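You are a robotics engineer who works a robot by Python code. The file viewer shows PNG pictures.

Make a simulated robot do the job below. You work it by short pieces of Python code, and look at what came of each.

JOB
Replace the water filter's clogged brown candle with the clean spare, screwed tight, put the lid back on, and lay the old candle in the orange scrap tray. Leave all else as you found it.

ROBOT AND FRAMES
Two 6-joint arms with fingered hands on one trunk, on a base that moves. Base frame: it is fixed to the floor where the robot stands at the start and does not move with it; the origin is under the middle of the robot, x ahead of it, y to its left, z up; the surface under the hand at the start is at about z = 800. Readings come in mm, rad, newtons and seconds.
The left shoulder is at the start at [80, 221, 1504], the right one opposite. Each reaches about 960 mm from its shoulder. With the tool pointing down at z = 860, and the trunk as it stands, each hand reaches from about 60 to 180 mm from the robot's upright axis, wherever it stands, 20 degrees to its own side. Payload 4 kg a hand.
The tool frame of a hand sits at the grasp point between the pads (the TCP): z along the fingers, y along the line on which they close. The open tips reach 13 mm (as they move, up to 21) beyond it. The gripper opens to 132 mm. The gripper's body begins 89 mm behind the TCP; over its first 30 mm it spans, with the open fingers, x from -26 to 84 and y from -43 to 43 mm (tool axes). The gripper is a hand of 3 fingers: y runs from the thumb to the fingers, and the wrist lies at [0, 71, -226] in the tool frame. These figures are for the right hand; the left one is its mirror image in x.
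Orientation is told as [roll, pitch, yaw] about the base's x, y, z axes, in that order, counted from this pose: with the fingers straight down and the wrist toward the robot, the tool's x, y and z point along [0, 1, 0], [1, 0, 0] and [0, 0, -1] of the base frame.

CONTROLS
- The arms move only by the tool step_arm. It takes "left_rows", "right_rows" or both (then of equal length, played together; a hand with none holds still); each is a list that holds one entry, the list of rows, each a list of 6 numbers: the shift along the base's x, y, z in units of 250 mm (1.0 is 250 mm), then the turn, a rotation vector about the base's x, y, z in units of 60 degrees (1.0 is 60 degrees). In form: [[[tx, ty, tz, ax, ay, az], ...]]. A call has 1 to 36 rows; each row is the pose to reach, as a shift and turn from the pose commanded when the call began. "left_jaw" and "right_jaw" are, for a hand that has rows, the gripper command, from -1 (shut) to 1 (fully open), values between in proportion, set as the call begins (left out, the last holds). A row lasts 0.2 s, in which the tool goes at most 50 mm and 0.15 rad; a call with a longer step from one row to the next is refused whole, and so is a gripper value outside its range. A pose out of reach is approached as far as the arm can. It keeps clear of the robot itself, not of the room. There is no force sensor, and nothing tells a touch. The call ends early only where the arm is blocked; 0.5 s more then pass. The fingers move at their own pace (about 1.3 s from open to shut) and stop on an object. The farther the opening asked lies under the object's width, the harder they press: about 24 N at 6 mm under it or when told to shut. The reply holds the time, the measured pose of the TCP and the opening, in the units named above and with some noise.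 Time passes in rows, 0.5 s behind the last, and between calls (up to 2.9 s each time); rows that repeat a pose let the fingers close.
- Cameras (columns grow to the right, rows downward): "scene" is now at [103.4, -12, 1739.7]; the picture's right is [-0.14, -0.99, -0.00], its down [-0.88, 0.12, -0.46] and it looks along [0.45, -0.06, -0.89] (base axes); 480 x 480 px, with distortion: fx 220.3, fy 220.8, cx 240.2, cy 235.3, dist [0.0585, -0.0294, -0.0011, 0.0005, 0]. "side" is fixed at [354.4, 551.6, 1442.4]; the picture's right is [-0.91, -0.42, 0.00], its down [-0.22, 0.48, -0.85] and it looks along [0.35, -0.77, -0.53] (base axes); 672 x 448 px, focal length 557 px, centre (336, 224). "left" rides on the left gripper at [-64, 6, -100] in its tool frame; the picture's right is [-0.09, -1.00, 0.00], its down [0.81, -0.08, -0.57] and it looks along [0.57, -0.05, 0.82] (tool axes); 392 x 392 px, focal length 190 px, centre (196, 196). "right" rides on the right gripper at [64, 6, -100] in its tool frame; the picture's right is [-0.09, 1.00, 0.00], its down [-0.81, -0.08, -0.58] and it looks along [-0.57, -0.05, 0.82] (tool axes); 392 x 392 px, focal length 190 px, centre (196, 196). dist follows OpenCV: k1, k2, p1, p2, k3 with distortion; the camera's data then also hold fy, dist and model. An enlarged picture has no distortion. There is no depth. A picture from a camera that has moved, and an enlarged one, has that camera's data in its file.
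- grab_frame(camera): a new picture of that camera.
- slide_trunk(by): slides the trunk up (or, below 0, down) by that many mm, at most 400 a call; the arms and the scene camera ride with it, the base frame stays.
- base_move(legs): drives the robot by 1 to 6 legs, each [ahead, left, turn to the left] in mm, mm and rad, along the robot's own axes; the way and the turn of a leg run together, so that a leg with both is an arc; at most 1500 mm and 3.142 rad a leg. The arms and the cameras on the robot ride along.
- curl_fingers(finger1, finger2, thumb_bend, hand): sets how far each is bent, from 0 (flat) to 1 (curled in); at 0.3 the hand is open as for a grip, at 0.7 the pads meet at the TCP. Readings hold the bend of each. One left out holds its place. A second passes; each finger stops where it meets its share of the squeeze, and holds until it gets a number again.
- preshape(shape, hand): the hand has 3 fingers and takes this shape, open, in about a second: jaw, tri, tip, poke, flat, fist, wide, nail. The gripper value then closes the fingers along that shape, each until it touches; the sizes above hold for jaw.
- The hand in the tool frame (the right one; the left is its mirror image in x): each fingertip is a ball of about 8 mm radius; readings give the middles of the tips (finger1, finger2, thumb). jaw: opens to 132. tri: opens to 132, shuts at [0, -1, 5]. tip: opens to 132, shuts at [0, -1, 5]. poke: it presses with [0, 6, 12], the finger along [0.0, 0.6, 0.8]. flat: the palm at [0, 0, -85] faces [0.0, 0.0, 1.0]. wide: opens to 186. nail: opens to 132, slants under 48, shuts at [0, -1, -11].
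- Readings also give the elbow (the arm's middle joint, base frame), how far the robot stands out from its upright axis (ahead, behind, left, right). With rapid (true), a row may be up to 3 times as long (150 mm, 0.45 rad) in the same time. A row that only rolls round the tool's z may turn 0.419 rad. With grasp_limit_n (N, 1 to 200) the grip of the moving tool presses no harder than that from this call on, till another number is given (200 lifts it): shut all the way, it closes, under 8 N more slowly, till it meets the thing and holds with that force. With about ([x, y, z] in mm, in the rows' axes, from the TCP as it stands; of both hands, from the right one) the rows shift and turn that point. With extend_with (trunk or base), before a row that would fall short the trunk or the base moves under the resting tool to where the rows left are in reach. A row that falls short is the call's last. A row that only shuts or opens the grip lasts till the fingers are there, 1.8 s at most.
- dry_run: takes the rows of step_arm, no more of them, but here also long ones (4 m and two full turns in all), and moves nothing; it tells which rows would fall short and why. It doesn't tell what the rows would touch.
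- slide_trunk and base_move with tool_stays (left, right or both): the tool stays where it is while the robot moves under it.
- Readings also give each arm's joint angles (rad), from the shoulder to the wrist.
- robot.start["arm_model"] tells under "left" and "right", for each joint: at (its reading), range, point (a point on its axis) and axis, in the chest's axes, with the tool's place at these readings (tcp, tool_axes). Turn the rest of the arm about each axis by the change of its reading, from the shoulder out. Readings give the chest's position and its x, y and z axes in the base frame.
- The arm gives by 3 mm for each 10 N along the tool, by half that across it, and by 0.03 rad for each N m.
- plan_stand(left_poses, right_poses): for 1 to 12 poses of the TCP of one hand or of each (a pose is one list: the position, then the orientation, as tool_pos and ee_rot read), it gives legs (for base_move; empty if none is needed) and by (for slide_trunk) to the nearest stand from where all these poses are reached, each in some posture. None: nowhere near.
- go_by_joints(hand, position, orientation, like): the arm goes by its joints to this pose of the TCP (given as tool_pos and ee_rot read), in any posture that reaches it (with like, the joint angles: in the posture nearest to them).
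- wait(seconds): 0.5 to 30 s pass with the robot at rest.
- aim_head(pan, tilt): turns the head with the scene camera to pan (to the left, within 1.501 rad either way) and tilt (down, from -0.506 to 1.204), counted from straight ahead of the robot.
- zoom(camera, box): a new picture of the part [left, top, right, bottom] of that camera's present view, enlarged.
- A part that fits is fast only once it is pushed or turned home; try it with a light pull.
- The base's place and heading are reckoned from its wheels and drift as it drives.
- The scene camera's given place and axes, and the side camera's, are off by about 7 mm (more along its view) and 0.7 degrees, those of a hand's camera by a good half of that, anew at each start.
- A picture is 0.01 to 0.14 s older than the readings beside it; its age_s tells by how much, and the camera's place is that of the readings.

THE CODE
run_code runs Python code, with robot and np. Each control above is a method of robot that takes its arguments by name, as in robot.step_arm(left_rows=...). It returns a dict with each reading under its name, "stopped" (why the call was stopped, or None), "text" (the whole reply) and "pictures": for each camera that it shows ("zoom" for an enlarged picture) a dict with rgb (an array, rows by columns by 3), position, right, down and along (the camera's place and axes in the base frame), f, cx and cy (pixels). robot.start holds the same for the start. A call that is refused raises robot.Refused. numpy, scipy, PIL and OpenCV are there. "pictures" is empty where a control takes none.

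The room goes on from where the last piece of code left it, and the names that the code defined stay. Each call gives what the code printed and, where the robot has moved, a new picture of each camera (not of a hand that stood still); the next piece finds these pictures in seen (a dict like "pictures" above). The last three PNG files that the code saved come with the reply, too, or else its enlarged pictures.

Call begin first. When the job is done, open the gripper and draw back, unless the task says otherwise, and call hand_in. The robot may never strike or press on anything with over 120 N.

Request:
begin()

```text
The code runs in /workdir/runs/start0.
clock: 0.0
left_tool_pos: [665.5, 155.1, 984.7]
left_ee_rot: [0.0, 0.005, 0.0]
left_width: 132.0
left_shape: jaw
left_bend: [0.3, 0.3, 0.3]
left_fingertips: [[-11.8, 73.9, 4.2], [11.5, 73.3, 5.0], [-0.3, -75.2, 4.2]]
left_joint angles: [-0.099, 1.147, 0.0, 0.014, 0.066, -1.857, 0.094]
left_elbow: [437.0, 185.0, 1382.8]
right_tool_pos: [528.0, -682.3, 1084.0]
right_ee_rot: [0.003, 0.0, 0.001]
right_width: 131.8
right_shape: jaw
right_bend: [0.3, 0.3, 0.3]
right_fingertips: [[11.6, 74.2, 5.3], [-11.7, 74.0, 4.8], [0.2, -74.8, 4.0]]
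right_joint angles: [0.73, 1.105, 0.0, 0.41, -0.494, -2.021, -0.831]
right_elbow: [343.7, -456.8, 1368.3]
trunk travel left (down, up): [-756.0, 84.0]
robot x, y, heading: [7.1, -0.7, 0.002]
stands out: [795.0, 290.0, 297.0, 740.0]
chest position: [5.1, -1.9, 1503.5]
chest axes: [[1.0, 0.0, -0.0038], [0.0, 1.0, 0.0016], [0.0038, -0.0016, 1.0]]
head pan, tilt: [-0.138, 1.091]
at 0 s; pictures: scene, right, left, side
```

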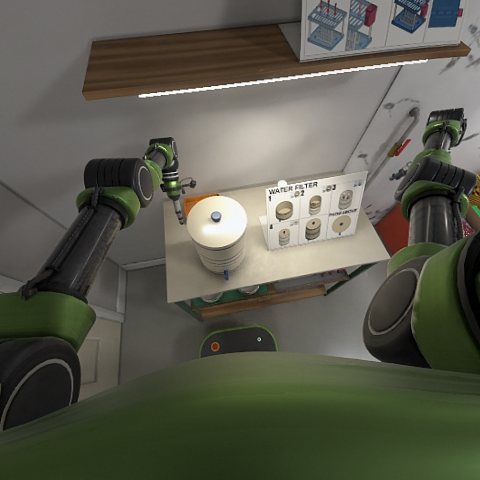

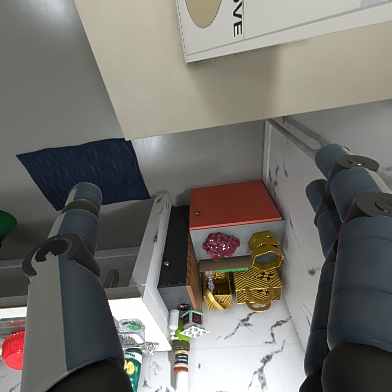

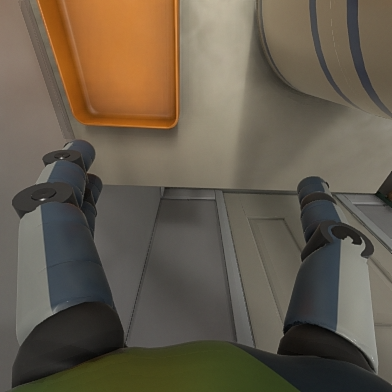

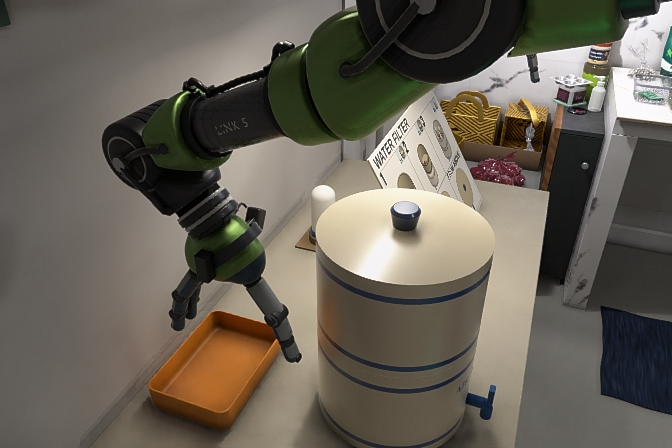

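```python
import numpy as np
from PIL import Image
print(robot.start.keys())
print(robot.start["arm_model"])
for k,v in robot.start['pictures'].items():
    print(k,{a:b for a,b in v.items() if a!='rgb'})
r=robot.zoom(camera="scene",box=[255,165,375,265])
Image.fromarray(r['pictures']['zoom']['rgb']).save('z1.png')
print({a:b for a,b in r['pictures']['zoom'].items() if a!='rgb'})
r=robot.zoom(camera="scene",box=[160,170,290,300])
Image.fromarray(r['pictures']['zoom']['rgb']).save('z2.png')
r=robot.zoom(camera="side",box=[280,90,500,280])
Image.fromarray(r['pictures']['zoom']['rgb']).save('z3.png')
```

```text
dict_keys(['stopped', 'text', 'clock', 'left_tool_pos', 'left_ee_rot', 'left_width', 'left_shape', 'left_bend', 'left_fingertips', 'left_joint angles', 'left_elbow', 'right_tool_pos', 'right_ee_rot', 'right_width', 'right_shape', 'right_bend', 'right_fingertips', 'right_joint angles', 'right_elbow', 'trunk travel left (down, up)', 'robot x, y, heading', 'stands out', 'chest position', 'chest axes', 'head pan, tilt', 'pictures', 'arm_model'])
{'left': {'at': [-0.09879, 1.14703, 0.0, 0.01344, 0.06615, -1.85686, 0.09407], 'range': [[-1.8675, 1.8675], [-1.15192, 2.16421], [0.0, 0.0], [0.03491, 2.56563], [-2.86234, 2.86234], [-2.00713, 2.00713], [-3.00197, 3.00197]], 'point': [[73.9, 223.3, 103.7], [74.3, 223.2, 0.1], [176.5, 213.0, -45.8], [430.4, 187.7, -118.1], [515.5, 179.2, -196.2], [728.1, 158.0, -288.1], [683.3, 158.0, -341.9]], 'axis': [[-0.0038, 0.0016, 1.0], [-0.0986, -0.9951, 0.0012], [0.0, 0.0, 0.0], [-0.0986, -0.9951, 0.0012], [-0.9141, 0.091, 0.3952], [-0.0724, -0.9955, 0.0619], [0.6407, 0.0012, 0.7678]], 'slides': [False, False, False, False, False, False, False], 'tcp': [658.0, 157.7, -513.9], 'tool_axes': [[0.0002, 1.0, -0.0017], [1.0, -0.0002, 0.0027],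 [0.0027, -0.0017, -1.0]]}, 'right': {'at': [0.72937, 1.10479, 0.0, 0.4105, -0.4941, -2.02039, -0.83095], 'range': [[-1.8675, 1.8675], [-1.15192, 2.16421], [0.0, 0.0], [0.03491, 2.56563], [-2.86234, 2.86234], [-2.00713, 2.00713], [-3.00197, 3.00197]], 'point': [[73.9, -218.3, 104.4], [74.3, -218.5, 0.8], [149.4, -285.5, -49.4], [337.3, -453.3, -132.4], [417.3, -524.8, -176.0], [590.5, -679.6, -188.0], [545.9, -679.7, -241.9]], 'axis': [[0.0038, -0.0016, -1.0], [-0.6664, -0.7456, -0.0014], [0.0, 0.0, 0.0], [-0.6664, -0.7456, -0.0014], [0.7446, -0.6655, -0.0516], [-0.5689, -0.6732, 0.4723], [-0.638, -0.0011, -0.77]], 'slides': [False, False, False, False, False, False, False], 'tcp': [521.2, -679.9, -414.0], 'tool_axes': [[0.0002, 1.0, -0.0017], [1.0, -0.0002, 0.0062], [0.0062, -0.0017, -1.0]]}}
scene {'position': array([ 103.4,  -12. , 1739.7]), 'right': array([-0.1378, -0.9905, -0.001 ]), 'down': array([-0.8804,  0.123 , -0.4581]), 'along': array([ 0.4538, -0.0622, -0.8889]), 'f': 220.3, 'cx': 240.2, 'cy': 235.3, 'fy': 220.8, 'dist': array([ 0.0585, -0.0294, -0.0011,  0.0005,  0.    ]), 'model': 'radial', 'age_s': 0.039}
right {'position': array([ 536. , -617.7, 1183. ]), 'right': array([ 9.957e-01, -9.240e-02, -8.000e-04]), 'down': array([-0.0753, -0.8156,  0.5737]), 'along': array([-0.0537, -0.5712, -0.819 ]), 'f': 190.1, 'cx': 196.0, 'cy': 196.0, 'age_s': 0.038}
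left {'position': array([ 672.7,   89.2, 1085.1]), 'right': array([-0.9957, -0.0931,  0.0024]), 'down': array([-0.0747,  0.8131,  0.5772]), 'along': array([-0.0557,  0.5745, -0.8166]), 'f': 190.1, 'cx': 196.0, 'cy': 196.0, 'age_s': 0.026}
side {'position': array([ 354.4,  551.6, 1442.4]), 'right': array([-0.9092, -0.4164,  0.    ]), 'down': array([-0.2196,  0.4795, -0.8496]), 'along': array([ 0.3538, -0.7725, -0.5274]), 'f': 556.9, 'cx': 336.0, 'cy': 224.0, 'age_s': 0.035}
{'position': array([ 103.4,  -12. , 1739.7]), 'right': array([-0.1378, -0.9905, -0.001 ]), 'down': array([-0.8804,  0.123 , -0.4581]), 'along': array([ 0.4538, -0.0622, -0.8889]), 'f': 898.4, 'cx': -59.9, 'cy': 321.6, 'age_s': 0.039}
at 0 s; pictures: z1.png, z2.png, z3.png
```

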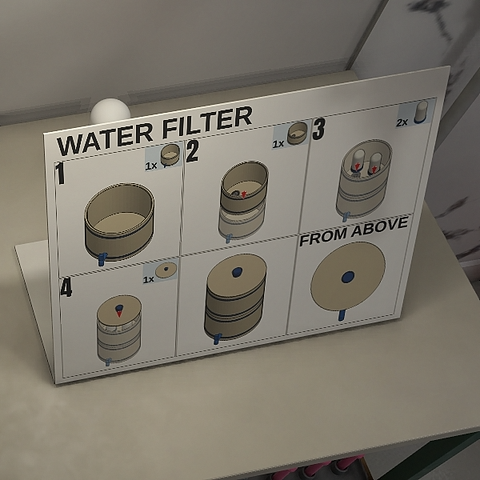

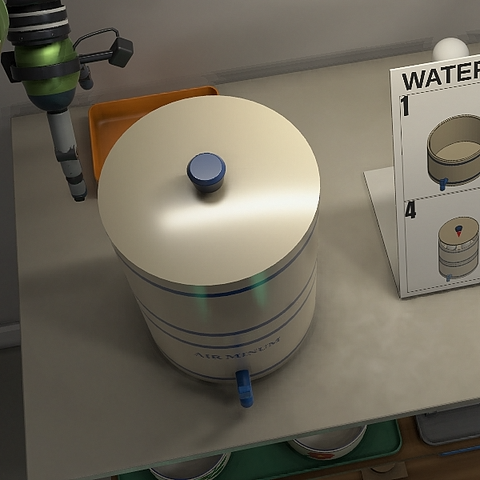

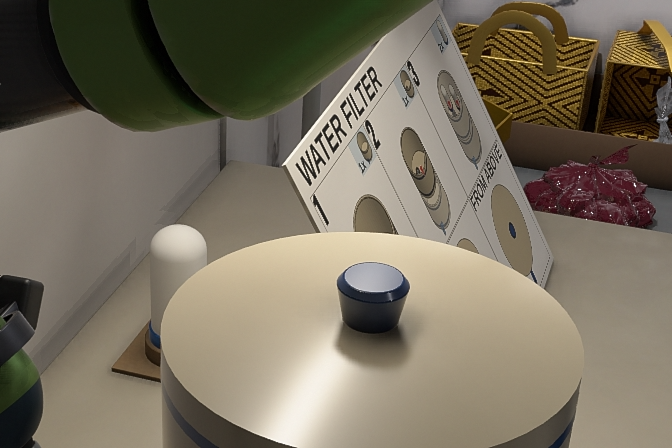

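```python
r=robot.zoom(camera="scene",box=[325,180,367,222])
Image.fromarray(r['pictures']['zoom']['rgb']).save('z1.png')
r=robot.zoom(camera="scene",box=[295,186,337,228])
Image.fromarray(r['pictures']['zoom']['rgb']).save('z2.png')
r=robot.zoom(camera="scene",box=[265,213,307,255])
Image.fromarray(r['pictures']['zoom']['rgb']).save('z3.png')
```

```text
at 0 s; pictures: z1.png, z2.png, z3.png
```

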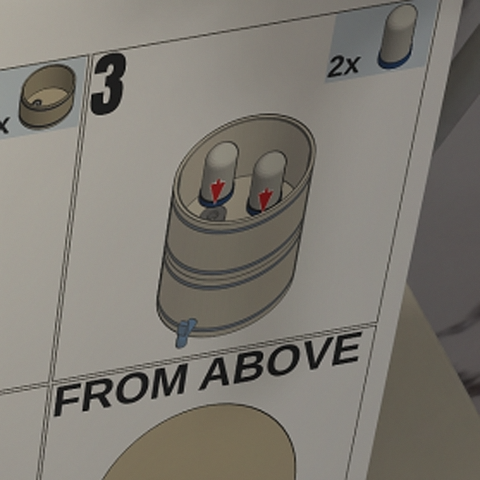

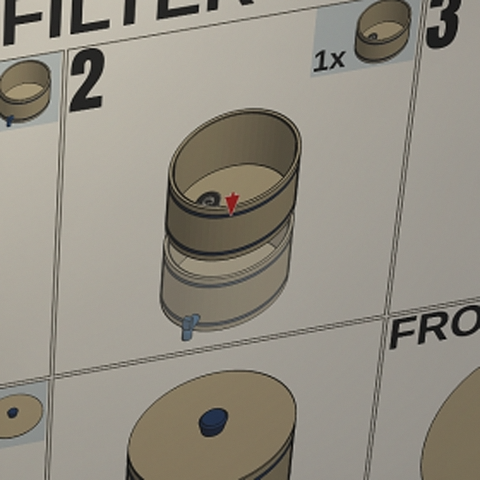

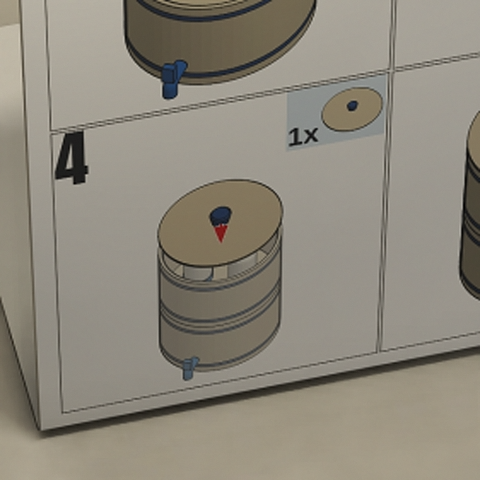

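```python
import cv2
from scipy.spatial.transform import Rotation as Rot
from scipy.optimize import least_squares
def ray(c,u,v):
    if 'dist' in c and c.get('dist') is not None:
        K=np.array([[c['f'],0,c['cx']],[0,c.get('fy',c['f']),c['cy']],[0,0,1]])
        x,y=cv2.undistortPoints(np.array([[[u,v]]],float),K,np.array(c['dist']))[0,0]
    else:
        x=(u-c['cx'])/c['f'];y=(v-c['cy'])/c['f']
    d=np.array(c['along'])+x*np.array(c['right'])+y*np.array(c['down'])
    return np.array(c['position'],float),d/np.linalg.norm(d)
def proj(c,P):
    P=np.atleast_2d(P)-np.array(c['position'])
    X=P@np.array(c['right']);Y=P@np.array(c['down']);Z=P@np.array(c['along'])
    x=X/Z;y=Y/Z
    if 'dist' in c and c.get('dist') is not None:
        k1,k2,p1,p2,k3=c['dist'];r2=x*x+y*y
        s=1+k1*r2+k2*r2**2+k3*r2**3
        x,y=x*s+2*p1*x*y+p2*(r2+2*x*x),y*s+p1*(r2+2*y*y)+2*p2*x*y
    return np.c_[c['cx']+c['f']*x,c['cy']+c.get('fy',c['f'])*y]
def onz(c,u,v,z):
    o,d=ray(c,u,v);return o+d*(z-o[2])/d[2]
def tri(*obs):
    A=np.zeros((3,3));b=np.zeros(3);R=[]
    for c,u,v in obs:
        o,d=ray(c,u,v);M=np.eye(3)-np.outer(d,d);A+=M;b+=M@o;R.append((o,M))
    p=np.linalg.solve(A,b)
    return p.round(1),[round(float(np.linalg.norm(M@(p-o))),1) for o,M in R]
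def zoom(cam,box,name=None):
    p=robot.zoom(camera=cam,box=[float(b) for b in box])['pictures']['zoom']
    if name: Image.fromarray(p['rgb']).save(name)
    return p
S=robot.start['pictures']
sc,sd=S['scene'],S['side']
print('knob',tri((sc,216,214.5),(sd,406,208)))
print('spare top',tri((sc,282,182),(sd,322.5,190)))
print('tap',tri((sc,226,276),(sd,487,400)))
for u,v in [(168,303),(390,258),(163,202),(345,172)]: print('table',onz(sc,u,v,800))
for u,v in [(150,388),(220,311),(280,330),(225,420)]: print('tray',onz(sd,u,v,830))
for u,v in [(80,125),(178,127)]: print('tray',onz(S['left'],u,v,830))
for u,v in [(269,250),(357,234),(260,218)]: print('card',onz(sc,u,v,800))
a=zoom('side',[260,170,380,270],'z1.png')
b=zoom('side',[300,170,520,448],'z2.png')
c=zoom('scene',[180,185,260,285],'z3.png')
```

```text
knob (array([ 510.7,   13.5, 1118.6]), [1.8, 1.8])
spare top (array([ 772.6, -302.8,  927.6]), [2.5, 2.5])
tap (array([380. ,   9.4, 852.9]), [2.6, 2.6])
table [314.54397319 259.42055519 800.        ]
table [ 377.4652549  -724.11310346  800.        ]
table [829.13788033 290.4109069  800.        ]
table [ 891.31739201 -704.84104332  800.        ]
tray [821.25937584 163.95031943 830.        ]
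tray [826.4852969  -15.09307064 830.        ]
tray [712.91781749 -16.58654372 830.        ]
tray [693.5937994  165.71144286 830.        ]
tray [815.78836652 170.05755069 830.        ]
tray [689.02844984 160.83035498 830.        ]
card [ 488.93277065 -199.36502341  800.        ]
card [ 513.05812602 -627.03871515  800.        ]
card [ 665.49683702 -189.05352688  800.        ]
at 0 s; pictures: z1.png, z2.png, z3.png
```

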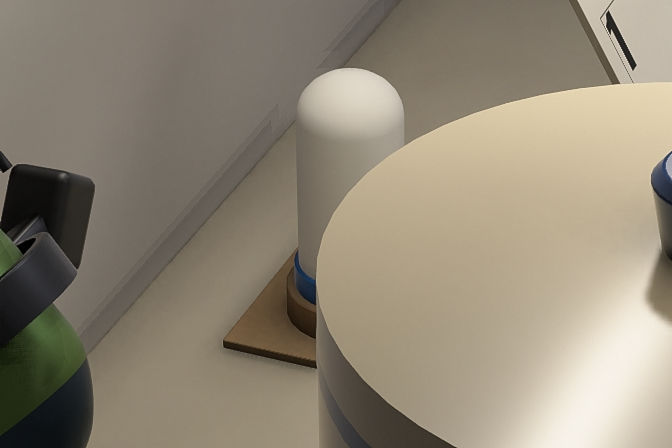

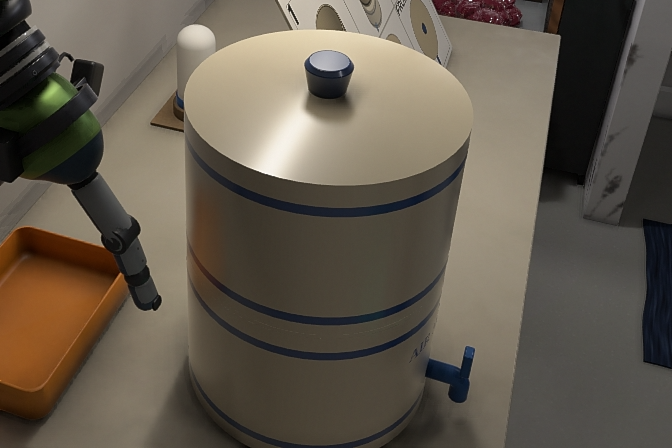

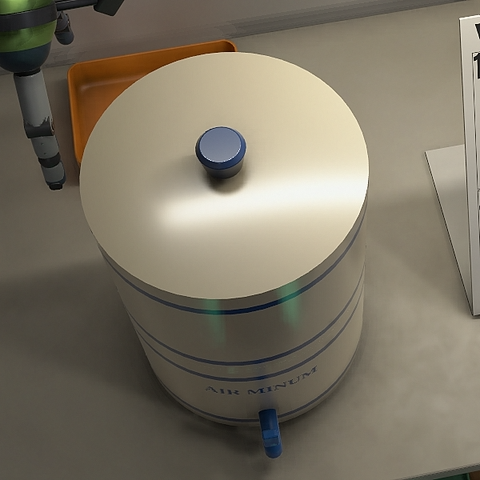

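```python
def fitcirc(obs,x0,fixr=None,fixz=None):
    def res(p):
        out=[]
        z=p[2] if fixz is None else fixz; r=p[3] if fixr is None else fixr
        for cam,pts in obs:
            for u,v in pts:
                q=onz(cam,u,v,z); out.append(np.hypot(q[0]-p[0],q[1]-p[1])-r)
        return out
    s=least_squares(res,x0); return s.x.round(1),np.round(s.fun,1)
print(fitcirc([(b,[(184,100),(472,120),(330,185),(300,30),(250,171),(420,168),(220,53),(430,62)]),(c,[(80,185),(369,165),(225,52),(225,298),(130,268),(330,256),(120,95),(325,85)])],[510,13,1090,100]))
print('knob top',tri((b,329,61),(c,221,145)))
print(fitcirc([(b,[(304,66),(354,66),(329,77)]),(c,[(195,148),(246,148),(221,171)])],[510,13,1115,17]))
print('spare',onz(a,351,68,935), 108/a['f']*np.linalg.norm(np.array([772,-302,900])-a['position']))
print(onz(a,223,346,800))
print(robot.start['text'])
```

```text
(array([ 510.1,   13.1, 1087.8,  102.9]), array([ 3.8, -1.3, -0.8,  4.9,  3.3, -5.3,  2.3, -2.6,  0.7,  0.2, -4.7,
        3.4,  0.6,  3.3, -3.1, -4.7]))
knob top (array([ 509.9,   13.3, 1117.7]), [3.3, 3.3])
(array([ 509.9,   13.2, 1116.5,   18.9]), array([ 1.5, -3.4, -2.5, -0.3, -0.4,  5.2]))
spare [ 776.81994257 -311.57738951  935.        ] 47.365015217090956
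[ 824.56856884 -272.06296861  800.        ]
clock: 0.0
left_tool_pos: [665.5, 155.1, 984.7]
left_ee_rot: [0.0, 0.005, 0.0]
left_width: 132.0
left_shape: jaw
left_bend: [0.3, 0.3, 0.3]
left_fingertips: [[-11.8, 73.9, 4.2], [11.5, 73.3, 5.0], [-0.3, -75.2, 4.2]]
left_joint angles: [-0.099, 1.147, 0.0, 0.014, 0.066, -1.857, 0.094]
left_elbow: [437.0, 185.0, 1382.8]
right_tool_pos: [528.0, -682.3, 1084.0]
right_ee_rot: [0.003, 0.0, 0.001]
right_width: 131.8
right_shape: jaw
right_bend: [0.3, 0.3, 0.3]
right_fingertips: [[11.6, 74.2, 5.3], [-11.7, 74.0, 4.8], [0.2, -74.8, 4.0]]
right_joint angles: [0.73, 1.105, 0.0, 0.41, -0.494, -2.021, -0.831]
right_elbow: [343.7, -456.8, 1368.3]
trunk travel left (down, up): [-756.0, 84.0]
robot x, y, heading: [7.1, -0.7, 0.002]
stands out: [795.0, 290.0, 297.0, 740.0]
chest position: [5.1, -1.9, 1503.5]
chest axes: [[1.0, 0.0, -0.0038], [0.0, 1.0, 0.0016], [0.0038, -0.0016, 1.0]]
head pan, tilt: [-0.138, 1.091]
at 0 s; pictures: none, as the robot has not moved
```

```python
R0=np.array([[0,1,0],[1,0,0],[0,0,-1]],float).T
def Rm(rpy): return Rot.from_euler('xyz',rpy).as_matrix()@R0
def rpy(R): return Rot.from_matrix(R@R0.T).as_euler('xyz')
AM=robot.start['arm_model']
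def fk(h,q,chest=None):
    m=AM[h];T=np.eye(4);pts=[]
    for i in range(7):
        ax=np.array(m['axis'][i],float);p=np.array(m['point'][i],float)
        pts.append(T[:3,:3]@p+T[:3,3])
        if np.linalg.norm(ax)<.5: continue
        R=Rot.from_rotvec(ax/np.linalg.norm(ax)*(q[i]-m['at'][i])).as_matrix()
        A=np.eye(4);A[:3,:3]=R;A[:3,3]=p-R@p;T=T@A
    P=T[:3,:3]@np.array(m['tcp'])+T[:3,3];R=T[:3,:3]@np.array(m['tool_axes']).T
    if chest is not None:
        c,Rc=chest;P=c+Rc@P;R=Rc@R;pts=[c+Rc@p for p in pts]
    return P,R,np.array(pts)
def chest_of(r): return np.array(r['chest position']),np.array(r['chest axes']).T
def ik(h,P,R,q0,chest):
    idx=[0,1,3,4,5,6];rg=np.array(AM[h]['range'])[idx]
    def f(x):
        q=np.zeros(7);q[idx]=x;p,r,_=fk(h,q,chest)
        return np.r_[(p-P)/200,Rot.from_matrix(r@R.T).as_rotvec()]
    x0=np.clip(np.array(q0)[idx],rg[:,0]+1e-3,rg[:,1]-1e-3)
    s=least_squares(f,x0,bounds=(rg[:,0],rg[:,1]));q=np.zeros(7);q[idx]=s.x
    return q,np.linalg.norm(s.fun)*200
st=robot.start
print(fk('left',st['left_joint angles'],chest_of(st))[0],fk('right',st['right_joint angles'],chest_of(st))[0])
def onplane(c,u,v,p0,n):
    o,d=ray(c,u,v);return o+d*((np.array(p0)-o)@n)/(d@n)
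n=np.array([1,0.0625,0]);n/=np.linalg.norm(n)
for off in (0,30,60):
  for u,v in [(92,41),(280,25)]: print('shelf back',off,onplane(sc,u,v,[829+off,290,0],n).round())
z=onplane(sc,92,41,[859,290,0],n)[2]
for u,v in [(83,92),(280,69),(468,45)]: print('shelf front',onz(sc,u,v,z).round())
for dz in (0,-100,-200):
  ch=(chest_of(st)[0]+[0,0,dz],chest_of(st)[1])
  for h in('left','right'):
    print(dz,h)
    for sg in(1,-1):
      q=[0,1,0,.8,0,-1.7,0]
      for yaw in range(0,181,30):
        q,e=ik(h,np.array([510,13,1040.]),Rm([0,0,sg*np.radians(yaw)]),q,ch)
        print('  ',sg*yaw,q.round(2),round(e,1))
```

```text
[661.31085098 156.5113021  987.47095608] [ 524.31871858 -681.26209561 1086.44659161]
shelf back 0 [ 831.  258. 1460.]
shelf back 0 [ 861. -225. 1455.]
shelf back 30 [ 860.  269. 1449.]
shelf back 30 [ 892. -233. 1444.]
shelf back 60 [ 890.  280. 1438.]
shelf back 60 [ 922. -242. 1432.]
shelf front [ 638.  253. 1449.]
shelf front [ 669. -184. 1449.]
shelf front [ 717. -692. 1449.]
0 left
   0 [-0.41  1.12  0.    0.03  0.28 -2.01  0.46] 88.4
   30 [-0.34  1.13  0.    0.03  0.54 -2.    0.88] 94.0
   60 [-0.3   1.12  0.    0.03  0.7  -1.8   1.29] 114.0
   90 [-0.29  1.12  0.    0.03  0.72 -1.56  1.72] 137.5
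   120 [-0.33  1.13  0.    0.03  0.55 -1.3   2.26] 159.1
   150 [-0.43  1.15  0.    0.03  0.1  -1.14  3.  ] 170.0
   180 [-0.31  1.13  0.    0.03  0.26 -1.1   3.  ] 195.4
   0 [-0.41  1.12  0.    0.03  0.28 -2.01  0.46] 88.4
   -30 [-0.46  1.12  0.    0.03 -0.05 -2.01 -0.08] 90.6
   -60 [-0.51  1.13  0.    0.03 -0.36 -2.01 -0.59] 88.0
   -90 [-0.58  1.13  0.    0.03 -0.59 -1.95 -1.  ] 99.0
   -120 [-0.61  1.12  0.    0.03 -0.72 -1.74 -1.41] 120.4
   -150 [-0.61  1.12  0.    0.03 -0.7  -1.48 -1.85] 144.1
   -180 [-0.55  1.14  0.    0.03 -0.45 -1.23 -2.45] 163.6
0 right
   0 [-0.45  1.13  0.    0.03  0.3  -2.01  0.5 ] 80.1
   30 [-0.5   1.13  0.    0.03 -0.02 -2.01 -0.03] 82.2
   60 [-0.55  1.14  0.    0.03 -0.33 -2.01 -0.54] 80.0
   90 [-0.62  1.14  0.    0.03 -0.58 -1.95 -0.96] 90.6
   120 [-0.65  1.13  0.    0.03 -0.71 -1.74 -1.37] 111.6
   150 [-0.65  1.13  0.    0.03 -0.71 -1.49 -1.81] 135.3
   180 [-0.6   1.14  0.    0.03 -0.48 -1.23 -2.38] 155.5
   0 [-0.45  1.13  0.    0.03  0.3  -2.01  0.5 ] 80.1
   -30 [-0.38  1.14  0.    0.03  0.56 -1.96  0.92] 88.9
   -60 [-0.35  1.13  0.    0.03  0.7  -1.76  1.33] 109.4
   -90 [-0.34  1.13  0.    0.03  0.71 -1.51  1.76] 133.0
   -120 [-0.39  1.14  0.    0.03  0.52 -1.26  2.32] 153.9
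   -150 [-0.46  1.15  0.    0.03  0.11 -1.11  3.  ] 163.8
   -180 [-0.35  1.13  0.    0.03  0.28 -1.08  3.  ] 193.5
-100 left
   0 [-0.43  1.24  0.    0.03  0.31 -2.01  0.63] 141.2
   30 [-0.37  1.26  0.    0.03  0.57 -2.01  1.09] 127.2
   60 [-0.31  1.27  0.    0.03  0.72 -1.97  1.43] 137.0
   90 [-0.3   1.27  0.    0.03  0.7  -1.73  1.87] 160.2
   120 [-0.34  1.29  0.    0.03  0.5  -1.5   2.38] 180.9
   150 [-0.42  1.3   0.    0.03  0.1  -1.37  3.  ] 191.1
   180 [-0.33  1.29  0.    0.03  0.2  -1.34  3.  ] 218.0
   0 [-0.43  1.24  0.    0.03  0.31 -2.01  0.63] 141.2
   -30 [-0.45  1.23  0.    0.03 -0.06 -2.01 -0.12] 149.9
   -60 [-0.48  1.25  0.    0.03 -0.39 -2.01 -0.78] 136.3
   -90 [-0.55  1.26  0.    0.03 -0.62 -2.01 -1.19] 126.7
   -120 [-0.6   1.27  0.    0.03 -0.73 -1.91 -1.55] 143.3
   -150 [-0.59  1.28  0.    0.03 -0.67 -1.67 -2.  ] 166.6
   -180 [-0.54  1.29  0.    0.03 -0.4  -1.45 -2.55] 185.1
-100 right
   0 [-0.47  1.25  0.    0.03  0.34 -2.01  0.66] 130.5
   30 [-0.5   1.24  0.    0.03 -0.02 -2.01 -0.04] 140.9
   60 [-0.53  1.26  0.    0.03 -0.37 -2.01 -0.72] 128.7
   90 [-0.59  1.27  0.    0.03 -0.6  -2.01 -1.14] 118.0
   120 [-0.64  1.28  0.    0.03 -0.72 -1.91 -1.51] 134.1
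   150 [-0.64  1.28  0.    0.03 -0.68 -1.67 -1.95] 157.4
   180 [-0.59  1.3   0.    0.03 -0.43 -1.44 -2.49] 176.7
   0 [-0.47  1.25  0.    0.03  0.34 -2.01  0.66] 130.5
   -30 [-0.41  1.27  0.    0.03  0.58 -2.01  1.11] 118.1
   -60 [-0.36  1.28  0.    0.03  0.72 -1.94  1.47] 131.8
   -90 [-0.35  1.28  0.    0.03  0.69 -1.69  1.9 ] 155.2
   -120 [-0.4   1.3   0.    0.03  0.46 -1.46  2.43] 175.2
   -150 [-0.46  1.31  0.    0.03  0.11 -1.35  3.  ] 184.6
   -180 [-0.37  1.29  0.    0.03  0.21 -1.32  3.  ] 216.0
-200 left
   0 [-0.46  1.38  0.    0.03  0.37 -2.01  0.83] 189.6
   30 [-0.4   1.41  0.    0.03  0.6  -2.01  1.3 ] 161.8
   60 [-0.34  1.42  0.    0.03  0.72 -2.01  1.63] 154.1
   90 [-0.32  1.44  0.    0.03  0.7  -1.88  2.  ] 173.5
   120 [-0.36  1.45  0.    0.03  0.46 -1.67  2.48] 192.9
   150 [-0.42  1.47  0.    0.03  0.1  -1.56  3.  ] 202.4
   180 [-0.36  1.46  0.    0.03  0.12 -1.54  3.  ] 230.7
   0 [-0.46  1.38  0.    0.03  0.37 -2.01  0.83] 189.6
   -30 [-0.44  1.36  0.    0.03 -0.07 -2.01 -0.18] 204.9
   -60 [-0.46  1.39  0.    0.03 -0.45 -2.01 -0.99] 181.3
   -90 [-0.52  1.41  0.    0.03 -0.65 -2.01 -1.4 ] 156.7
   -120 [-0.58  1.43  0.    0.03 -0.74 -2.01 -1.71] 157.6
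   -150 [-0.58  1.44  0.    0.03 -0.65 -1.81 -2.12] 179.5
   -180 [-0.52  1.46  0.    0.03 -0.37 -1.62 -2.63] 196.8
-200 right
   0 [-0.5   1.4   0.    0.03  0.39 -2.01  0.86] 177.5
   30 [-0.49  1.37  0.    0.03 -0.03 -2.01 -0.06] 195.5
   60 [-0.5   1.4   0.    0.03 -0.42 -2.01 -0.92] 174.3
   90 [-0.56  1.42  0.    0.03 -0.63 -2.01 -1.35] 148.4
   120 [-0.62  1.43  0.    0.03 -0.74 -2.01 -1.67] 147.9
   150 [-0.62  1.45  0.    0.03 -0.66 -1.81 -2.08] 170.0
   180 [-0.58  1.46  0.    0.03 -0.4  -1.61 -2.58] 188.0
   0 [-0.5   1.4   0.    0.03  0.39 -2.01  0.86] 177.5
   -30 [-0.44  1.42  0.    0.03  0.62 -2.01  1.31] 150.4
   -60 [-0.38  1.43  0.    0.03  0.73 -2.01  1.64] 146.5
   -90 [-0.37  1.44  0.    0.03  0.68 -1.84  2.03] 167.8
   -120 [-0.41  1.46  0.    0.03  0.43 -1.63  2.52] 186.7
   -150 [-0.46  1.47  0.    0.03  0.11 -1.54  3.  ] 195.7
   -180 [-0.4   1.47  0.    0.03  0.13 -1.52  3.  ] 228.4
at 0 s; pictures: none, as the robot has not moved
```

```python
import time
rng=np.random.default_rng(0)
def ik_all(h,P,R,chest,n=8):
    sols=[]
    sgn=1
    seeds=[[a,b,0,c,d,e,f] for a,b,c in [(-.4,.5,1.3)] for d,e,f in [(0,-1.5,0),(.7,-1.5,2),(-.7,-1.5,-2),(2.4,1.5,1),(-2.4,1.5,-1)]]
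    for s in seeds:
        q,e=ik(h,P,R,s,chest)
        if e<1 and not any(np.abs(q-x).max()<.05 for x in sols): sols.append(q)
    return sols
t=time.time()
c0,Rc=chest_of(st)
for dx in (0,-50,-90):
  ch=(c0+[dx,0,80],Rc)
  print('dx',dx)
  for yaw in range(-180,180,30):
    print('  ',yaw,[q.round(2).tolist() for q in ik_all('right',np.array([510,-20,1040.]),Rm([0,0,np.radians(yaw)]),ch)])
print(time.time()-t)
```

```text
dx 0
   -180 [[-0.51, 0.09, 0.0, 1.74, -0.34, -1.22, -2.62], [-0.51, 0.09, 0.0, 1.74, 2.8, 1.22, 0.52]]
   -150 []
   -120 [[-0.34, 0.11, 0.0, 1.72, 0.45, -1.29, 2.43], [-0.34, 0.11, 0.0, 1.72, -2.69, 1.29, -0.71]]
   -90 [[-0.29, 0.19, 0.0, 1.62, 0.66, -1.57, 1.94], [-0.29, 0.19, 0.0, 1.62, -2.48, 1.57, -1.2]]
   -60 [[-0.29, 0.29, 0.0, 1.48, 0.71, -1.87, 1.52], [-0.29, 0.29, 0.0, 1.48, -2.43, 1.87, -1.62]]
   -30 []
   0 []
   30 []
   60 []
   90 []
   120 [[-0.58, 0.26, 0.0, 1.53, -0.71, -1.77, -1.66], [-0.58, 0.26, 0.0, 1.53, 2.43, 1.77, 1.48]]
   150 [[-0.57, 0.16, 0.0, 1.66, -0.61, -1.47, -2.1], [-0.57, 0.16, 0.0, 1.66, 2.53, 1.47, 1.05]]
dx -50
   -180 [[-0.45, 0.21, 0.0, 1.59, -0.31, -1.17, -2.66], [-0.46, 0.21, 0.0, 1.59, 2.83, 1.17, 0.48]]
   -150 [[-0.38, 0.19, 0.0, 1.61, 0.11, -1.12, 2.98]]
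   -120 [[-0.3, 0.24, 0.0, 1.56, 0.47, -1.27, 2.38], [-0.3, 0.24, 0.0, 1.56, -2.67, 1.27, -0.76]]
   -90 [[-0.26, 0.32, 0.0, 1.43, 0.67, -1.55, 1.89], [-0.26, 0.32, 0.0, 1.43, -2.47, 1.55, -1.25]]
   -60 [[-0.26, 0.43, 0.0, 1.27, 0.7, -1.84, 1.46], [-0.26, 0.43, 0.0, 1.27, -2.44, 1.84, -1.69]]
   -30 []
   0 []
   30 []
   60 []
   90 [[-0.51, 0.48, 0.0, 1.19, -0.65, -1.97, -1.23], [-0.51, 0.48, 0.0, 1.19, 2.49, 1.97, 1.91]]
   120 [[-0.53, 0.38, 0.0, 1.36, -0.71, -1.7, -1.67], [-0.53, 0.38, 0.0, 1.35, 2.44, 1.7, 1.47]]
   150 [[-0.51, 0.28, 0.0, 1.5, -0.6, -1.41, -2.12], [-0.51, 0.28, 0.0, 1.5, 2.55, 1.41, 1.02]]
dx -90
   -180 [[-0.42, 0.31, 0.0, 1.46, -0.29, -1.13, -2.68], [-0.42, 0.31, 0.0, 1.46, 2.85, 1.13, 0.46]]
   -150 [[-0.35, 0.29, 0.0, 1.47, 0.13, -1.08, 2.94]]
   -120 [[-0.28, 0.34, 0.0, 1.41, 0.49, -1.24, 2.33], [-0.28, 0.34, 0.0, 1.41, -2.65, 1.24, -0.81]]
   -90 [[-0.24, 0.43, 0.0, 1.26, 0.67, -1.51, 1.84], [-0.24, 0.43, 0.0, 1.26, -2.47, 1.51, -1.3]]
   -60 [[-0.25, 0.55, 0.0, 1.07, 0.69, -1.79, 1.39], [-0.25, 0.55, 0.0, 1.07, -2.46, 1.79, -1.75]]
   -30 [[-0.28, 0.68, 0.0, 0.86, 0.53, -2.01, 0.91], [-0.28, 0.68, 0.0, 0.86, -2.61, 2.01, -2.23]]
   0 []
   30 []
   60 []
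   90 [[-0.48, 0.6, 0.0, 0.99, -0.64, -1.89, -1.2], [-0.48, 0.6, 0.0, 0.99, 2.5, 1.89, 1.94]]
   120 [[-0.49, 0.48, 0.0, 1.19, -0.7, -1.63, -1.66], [-0.49, 0.48, 0.0, 1.19, 2.44, 1.63, 1.48]]
   150 [[-0.47, 0.37, 0.0, 1.36, -0.59, -1.35, -2.12], [-0.47, 0.38, 0.0, 1.36, 2.55, 1.35, 1.02]]
6.435403108596802
at 0 s; pictures: none, as the robot has not moved
```

```python
P={}
for nm,(pa,ti) in dict(f=(0,0.5),l=(1.3,0.8),r=(-1.3,0.8)).items():
    r=robot.aim_head(pan=pa,tilt=ti)
    P[nm]=r['pictures']['scene']; Image.fromarray(P[nm]['rgb']).resize((720,720),Image.LANCZOS).save(f'h_{nm}.png')
r=robot.aim_head(pan=-0.1,tilt=0.9)
```

```text
Traceback (most recent call last):
  File "code7", line 5, in <module>
    P[nm]=r['pictures']['scene']; Image.fromarray(P[nm]['rgb']).resize((720,720),Image.LANCZOS).save(f'h_{nm}.png')
          ~~~~~~~~~~~~~^^^^^^^^^
KeyError: 'scene'
at 1 s; pictures: scene, side
```

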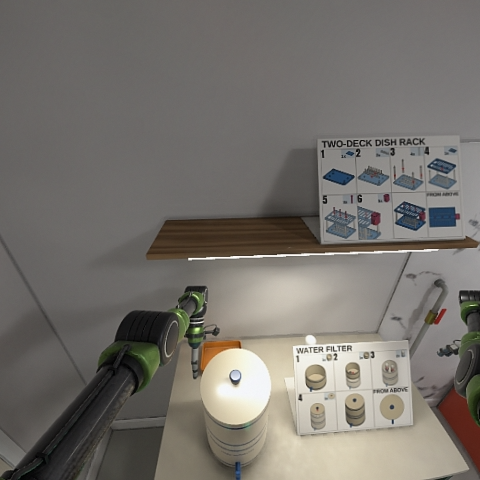

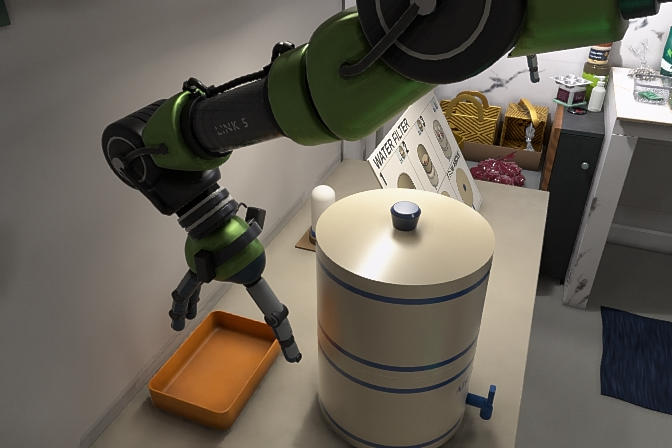

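```python
def grab(cam): return robot.grab_frame(camera=cam)['pictures'][cam]
P={'f':seen['scene']}
for nm,(pa,ti) in dict(l=(1.45,0.8),r=(-1.45,0.8)).items():
    r=robot.aim_head(pan=pa,tilt=ti)
    P[nm]=grab('scene'); Image.fromarray(P[nm]['rgb']).resize((720,720),Image.LANCZOS).save(f'h_{nm}.png')
r=robot.aim_head(pan=-0.1,tilt=0.9)
f=P['f'];print(f['position'])
print(tri((f,146,254),(sc,83,92)),tri((f,166,220),(sc,92,41)))
for u,v in [(111,421),(165,418)]: print('floor',onz(f,u,v,0),onz(f,u,v,100))
```

```text
[ 134.9   -2.9 1790. ]
(array([ 685.5,  276.6, 1423.3]), [0.1, 0.1]) (array([ 895.8,  279.6, 1435.9]), [2.3, 2.3])
floor [850.20666474 851.65947606   0.        ] [810.24539855 803.91872321 100.        ]
floor [8.65267056e+02 5.00493668e+02 2.27373675e-13] [824.46442701 472.37111652 100.        ]
at 8 s; pictures: scene, side, h_l.png, h_r.png
```

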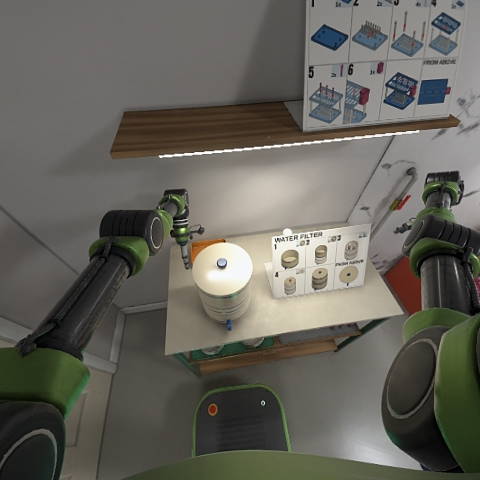

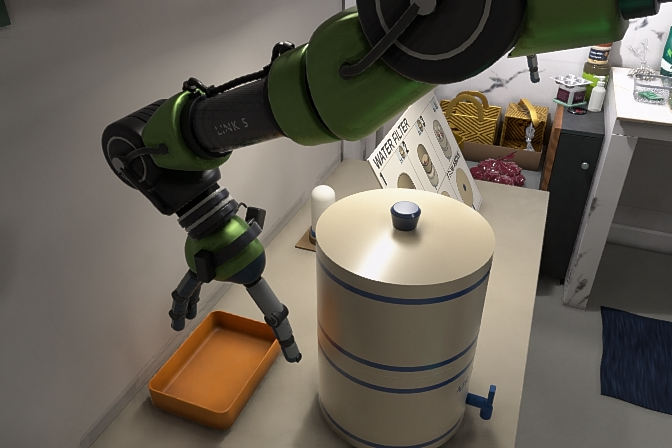

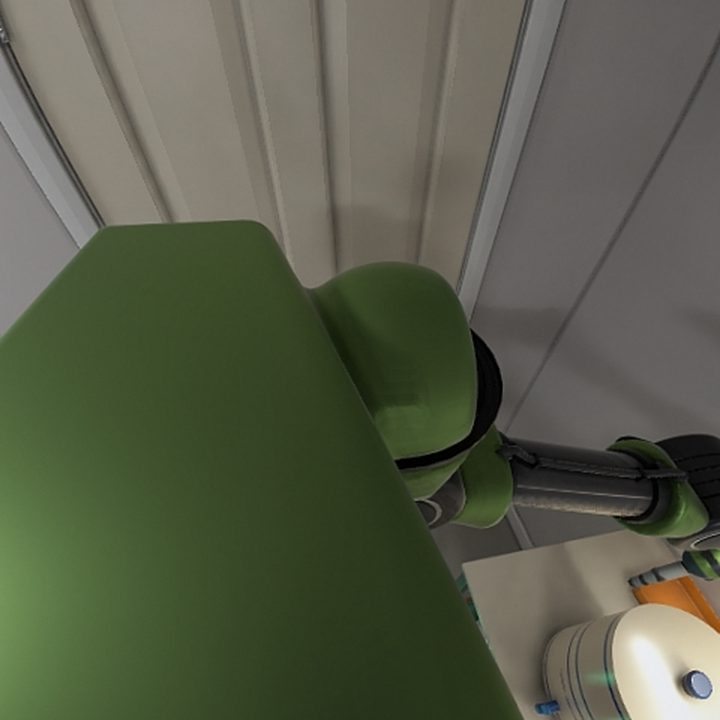

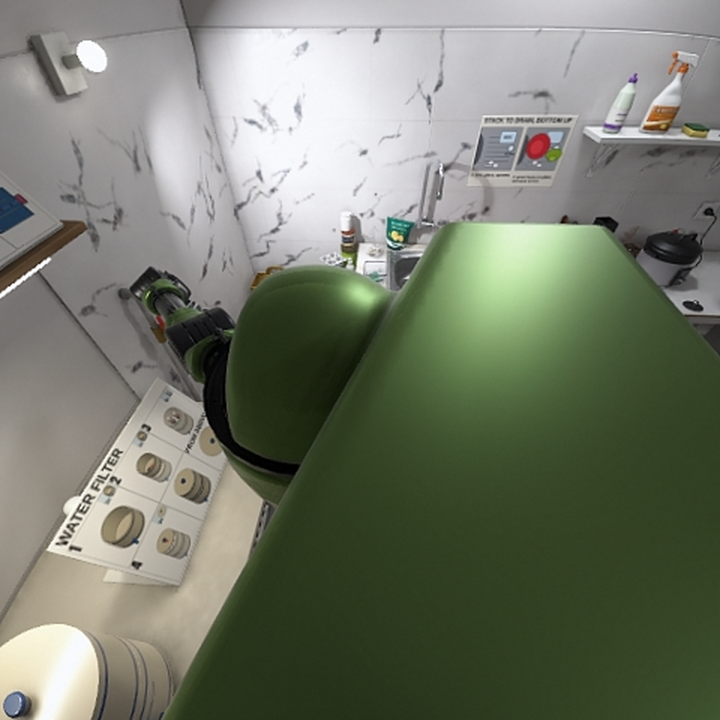

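```python
print('card TL',tri((sc,265.5,186.5),(sd,367,159),(f,294,345)),'TR',tri((sc,367,172),(f,409,341)))
CMD={h:[np.array(st[h+'_tool_pos'],float),Rm(st[h+'_ee_rot'])] for h in('left','right')}
LAST=st
def upd(r):
    global LAST; LAST=r; return r
def state():
    return upd(robot.wait(seconds=0.5))
def meas(h,r=None):
    r=r or LAST; return np.array(r[h+'_tool_pos'],float),Rm(r[h+'_ee_rot'])
def sync(*hs):
    for h in hs or ('left','right'): CMD[h]=list(meas(h))
def show(h,r=None):
    r=r or LAST
    print(h,'pos',np.round(r[h+'_tool_pos'],1),'rpy°',np.degrees(r[h+'_ee_rot']).round(1),'w',r[h+'_width'],'q',np.round(r[h+'_joint angles'],2),'bend',r[h+'_bend'],'stopped',r['stopped'])
def D(r,p,y): return Rm(np.radians([r,p,y]))
def path(P0,R0_,wps,step=30,ang=0.12):
    out=[]
    for P,R in wps:
        P=np.array(P,float);rv=Rot.from_matrix(R@R0_.T).as_rotvec()
        n=max(1,int(np.ceil(max(np.linalg.norm(P-P0)/step,np.linalg.norm(rv)/ang))))
        for i in range(1,n+1): out.append((P0+(P-P0)*i/n,Rot.from_rotvec(rv*i/n).as_matrix()@R0_))
        P0,R0_=P,R
    return out
def torows(h,poses):
    P0,Rr=CMD[h]
    return [list(map(float,np.r_[(P-P0)/250,Rot.from_matrix(R@Rr.T).as_rotvec()/np.radians(60)])) for P,R in poses]
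def check(h,poses,chest=None,q=None,verbose=True):
    q=np.array(LAST[h+'_joint angles']) if q is None else q; chest=chest or chest_of(LAST); worst=0
    for i,(P,R) in enumerate(poses):
        q,e=ik(h,P,R,q,chest); worst=max(worst,e)
        if verbose and (e>1 or i==len(poses)-1): print('  ik',i,P.round(),np.degrees(rpy(R)).round(),q.round(2),round(e,1))
    return worst,q
def play(h,poses,jaw=None,**kw):
    i=0
    while i<len(poses):
        # keep each chunk's turn under 150 deg
        j=i+1
        while j<len(poses) and j-i<36 and np.linalg.norm(Rot.from_matrix(poses[j][1]@CMD[h][1].T).as_rotvec())<2.7: j+=1
        a={h+'_rows':[torows(h,poses[i:j])]}
        if jaw is not None: a[h+'_jaw']=float(jaw)
        r=upd(robot.step_arm(**a,**kw))
        CMD[h]=[np.array(poses[j-1][0]),np.array(poses[j-1][1])]
        if r['stopped']:
            print('STOPPED',r['stopped']); print(r['text'][:600]); sync(h); return r
        i=j
    return r
def go(h,wps,jaw=None,step=30,ang=0.12,hold=0,**kw):
    wps=[(P if P is not None else CMD[h][0],R if R is not None else CMD[h][1]) for P,R in wps]
    ps=path(*CMD[h],wps,step,ang); ps+= [ps[-1]]*hold
    r=play(h,ps,jaw,**kw); show(h); return r
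def trunk(by,**kw):
    z0=LAST['chest position'][2]
    r=upd(robot.slide_trunk(by=by,**kw)); r=state(); sync(); print('trunk',r['chest position'],r['trunk travel left (down, up)'],r['stopped']); return r
state()
ps=path(*CMD['left'],[([660,260,990],D(0,0,0)),([610,340,1000],D(0,0,45)),([560,360,1040],D(0,0,90)),([500,330,1120],D(0,0,110))])
print(len(ps)); check('left',ps)
print(robot.dry_run(left_rows=[torows('left',ps)])['text'])
```

```text
card TL (array([ 639.4, -188. , 1070.3]), [4.0, 0.6, 4.2]) TR (array([ 697.3, -642.3, 1015.6]), [5.1, 5.1])
22
  ik 1 [663. 208. 987.] [0. 0. 0.] [-0.02  1.14  0.    0.03  0.01 -1.88  0.02] 1.1
  ik 2 [661. 234. 989.] [0. 0. 0.] [ 0.02  1.14  0.    0.03 -0.01 -1.88 -0.02] 2.5
  ik 3 [660. 260. 990.] [0. 0. 0.] [ 0.06  1.14  0.    0.03 -0.04 -1.88 -0.06] 3.2
  ik 4 [653. 271. 991.] [0. 0. 6.] [ 0.09  1.14  0.    0.03  0.01 -1.9   0.02] 7.2
  ik 5 [646. 283. 993.] [ 0.  0. 13.] [ 0.12  1.14  0.    0.03  0.07 -1.91  0.1 ] 11.4
  ik 6 [639. 294. 994.] [ 0.  0. 19.] [ 0.15  1.13  0.    0.03  0.12 -1.92  0.18] 15.7
  ik 7 [631. 306. 996.] [ 0.  0. 26.] [ 0.19  1.13  0.    0.03  0.18 -1.92  0.26] 20.1
  ik 8 [624. 317. 997.] [ 0.  0. 32.] [ 0.22  1.13  0.    0.03  0.23 -1.92  0.34] 24.7
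  ik 9 [617. 329. 999.] [ 0.  0. 39.] [ 0.25  1.13  0.    0.03  0.28 -1.92  0.42] 29.4
  ik 10 [ 610.  340. 1000.] [ 0.  0. 45.] [ 0.28  1.13  0.    0.03  0.33 -1.91  0.49] 34.1
  ik 11 [ 603.  343. 1006.] [ 0.  0. 51.] [ 0.3   1.13  0.    0.03  0.38 -1.91  0.59] 41.6
  ik 12 [ 596.  346. 1011.] [ 0.  0. 58.] [ 0.32  1.13  0.    0.03  0.44 -1.91  0.68] 49.5
  ik 13 [ 589.  349. 1017.] [ 0.  0. 64.] [ 0.34  1.13  0.    0.03  0.49 -1.9   0.77] 57.6
  ik 14 [ 581.  351. 1023.] [ 0.  0. 71.] [ 0.36  1.14  0.    0.03  0.53 -1.89  0.86] 66.0
  ik 15 [ 574.  354. 1029.] [ 0.  0. 77.] [ 0.38  1.14  0.    0.03  0.57 -1.88  0.95] 74.6
  ik 16 [ 567.  357. 1034.] [ 0.  0. 84.] [ 0.4   1.14  0.    0.03  0.61 -1.87  1.04] 83.5
  ik 17 [ 560.  360. 1040.] [ 0.  0. 90.] [ 0.42  1.14  0.    0.03  0.65 -1.85  1.13] 92.6
  ik 18 [ 545.  352. 1060.] [ 0.  0. 95.] [ 0.42  1.16  0.    0.03  0.68 -1.88  1.23] 111.2
  ik 19 [ 530.  345. 1080.] [  0.   0. 100.] [ 0.42  1.17  0.    0.03  0.7  -1.9   1.34] 129.9
  ik 20 [ 515.  338. 1100.] [  0.   0. 105.] [ 0.42  1.19  0.    0.03  0.72 -1.92  1.44] 148.7
  ik 21 [ 500.  330. 1120.] [  0.   0. 110.] [ 0.42  1.2   0.    0.03  0.74 -1.94  1.55] 167.5
left hand would fall short: row 1, 2, 3, 4, 5, 6, 7, 8, 9, 10, 11, 12, 13, 14, 15, 16, 17, 18, 19, 20, 21, 22 (row 1: joint 3 at its end (1 is at the shoulder); short by 9.0 mm and 0.0 rad; no clear posture reaches the last pose from here; it does with the base -71.0 mm ahead and 71.0 to the left; it does with the tool turned by [0.087, -0.244, 0.0] rad about the base axes; with extend_with the robot looks for a place from which the rows are in reach)
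left fingertips at the last pose, as now bent (base frame): [[482.0, 404.0, 1117.0], [460.0, 396.0, 1117.0], [522.0, 260.0, 1118.0]]
at 9 s; pictures: scene, side
```

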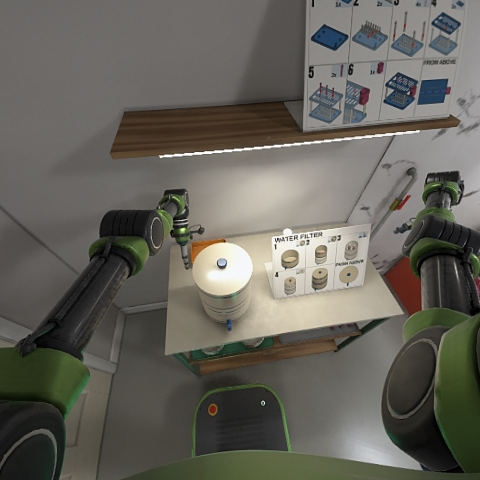

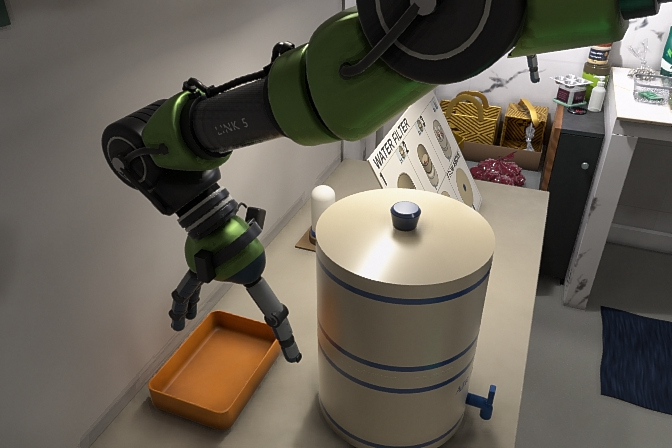

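```python
def jpath(h,q1,n):
    q0=np.array(LAST[h+'_joint angles']);ch=chest_of(LAST)
    p0,r0,_=fk(h,q0,ch); dP=CMD[h][0]-p0; dR=CMD[h][1]@r0.T
    out=[]
    for i in range(1,n+1):
        p,r,pts=fk(h,q0+(np.array(q1)-q0)*i/n,ch); out.append((p+dP,dR@r))
    return out
q=np.array(LAST['left_joint angles']);q1=q.copy();q1[0]=0.35;q1[3]=0.08
ps=jpath('left',q1,10)
for P_,R_ in ps: print(P_.round(),np.degrees(rpy(R_)).round(1))
print(robot.dry_run(left_rows=[torows('left',ps)])['text'])
```

```text
[670. 181. 986.] [-0.  -0.1  2.6]
[674. 207. 988.] [-0.1 -0.4  5.1]
[676. 234. 989.] [-0.1 -0.8  7.7]
[678. 261. 991.] [-0.1 -1.2 10.3]
[678. 288. 992.] [-0.1 -1.5 12.9]
[676. 315. 994.] [-0.2 -1.9 15.4]
[674. 342. 995.] [-0.2 -2.3 18. ]
[670. 369. 997.] [-0.2 -2.6 20.6]
[665. 396. 998.] [-0.3 -3.  23.2]
[ 659.  423. 1000.] [-0.3 -3.4 25.7]
every row is in reach
left fingertips at the last pose, as now bent (base frame): [[728.0, 445.0, 1002.0], [717.0, 466.0, 1001.0], [588.0, 391.0, 994.0]]
at 9 s; pictures: scene, side
```

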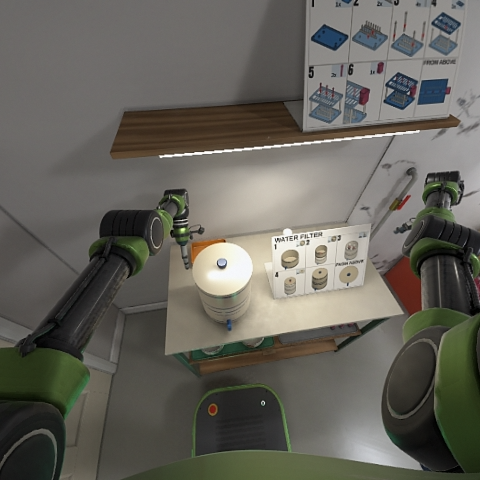

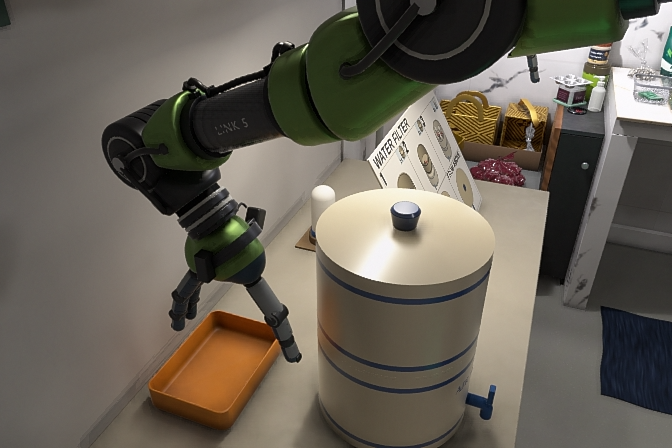

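```python
r=play('left',ps);show('left')
trunk(75);show('left');show('right')
ch=chest_of(LAST)
for P_,y in [([520,330,1200],110),([510,13,1200],110),([510,13,1105],110),([510,13,1200],130),([510,13,1105],130)]:
    print(P_,y,[q.round(2).tolist() for q in ik_all('left',np.array(P_,float),D(0,0,y),ch)])
```

```text
left pos [ 660.9  423.  1003.1] rpy° [-0.2 -3.2 25.5] w 132.0 q [ 0.35  1.05  0.    0.28  0.07 -1.97  0.1 ] bend [0.3, 0.3, 0.3] stopped None
trunk [5.5, -1.0, 1577.1] [-831.0, 9.0] None
left pos [ 660.4  422.9 1075.7] rpy° [-0.3 -3.2 25.6] w 132.0 q [ 0.35  1.04  0.    0.31  0.07 -1.99  0.1 ] bend [0.3, 0.3, 0.3] stopped None
right pos [ 527.9 -683.5 1158. ] rpy° [0.2 0.1 0.1] w 131.8 q [ 0.73  1.11  0.    0.4  -0.49 -2.02 -0.83] bend [0.3, 0.3, 0.3] stopped None
[520, 330, 1200] 110 []
[510, 13, 1200] 110 [[-0.34, 0.3, 0.0, 1.99, 0.53, -1.77, 2.5], [-0.34, 0.3, 0.0, 1.98, -2.61, 1.77, -0.64]]
[510, 13, 1105] 110 [[-0.34, 0.18, 0.0, 1.84, 0.52, -1.54, 2.37], [-0.34, 0.18, 0.0, 1.84, -2.62, 1.54, -0.77]]
[510, 13, 1200] 130 [[-0.38, 0.26, 0.0, 2.04, 0.31, -1.66, 2.78], [-0.38, 0.27, 0.0, 2.04, -2.83, 1.66, -0.36]]
[510, 13, 1105] 130 [[-0.38, 0.14, 0.0, 1.89, 0.31, -1.41, 2.7], [-0.38, 0.15, 0.0, 1.89, -2.83, 1.41, -0.44]]
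at 14 s; pictures: scene, right, left, side
```

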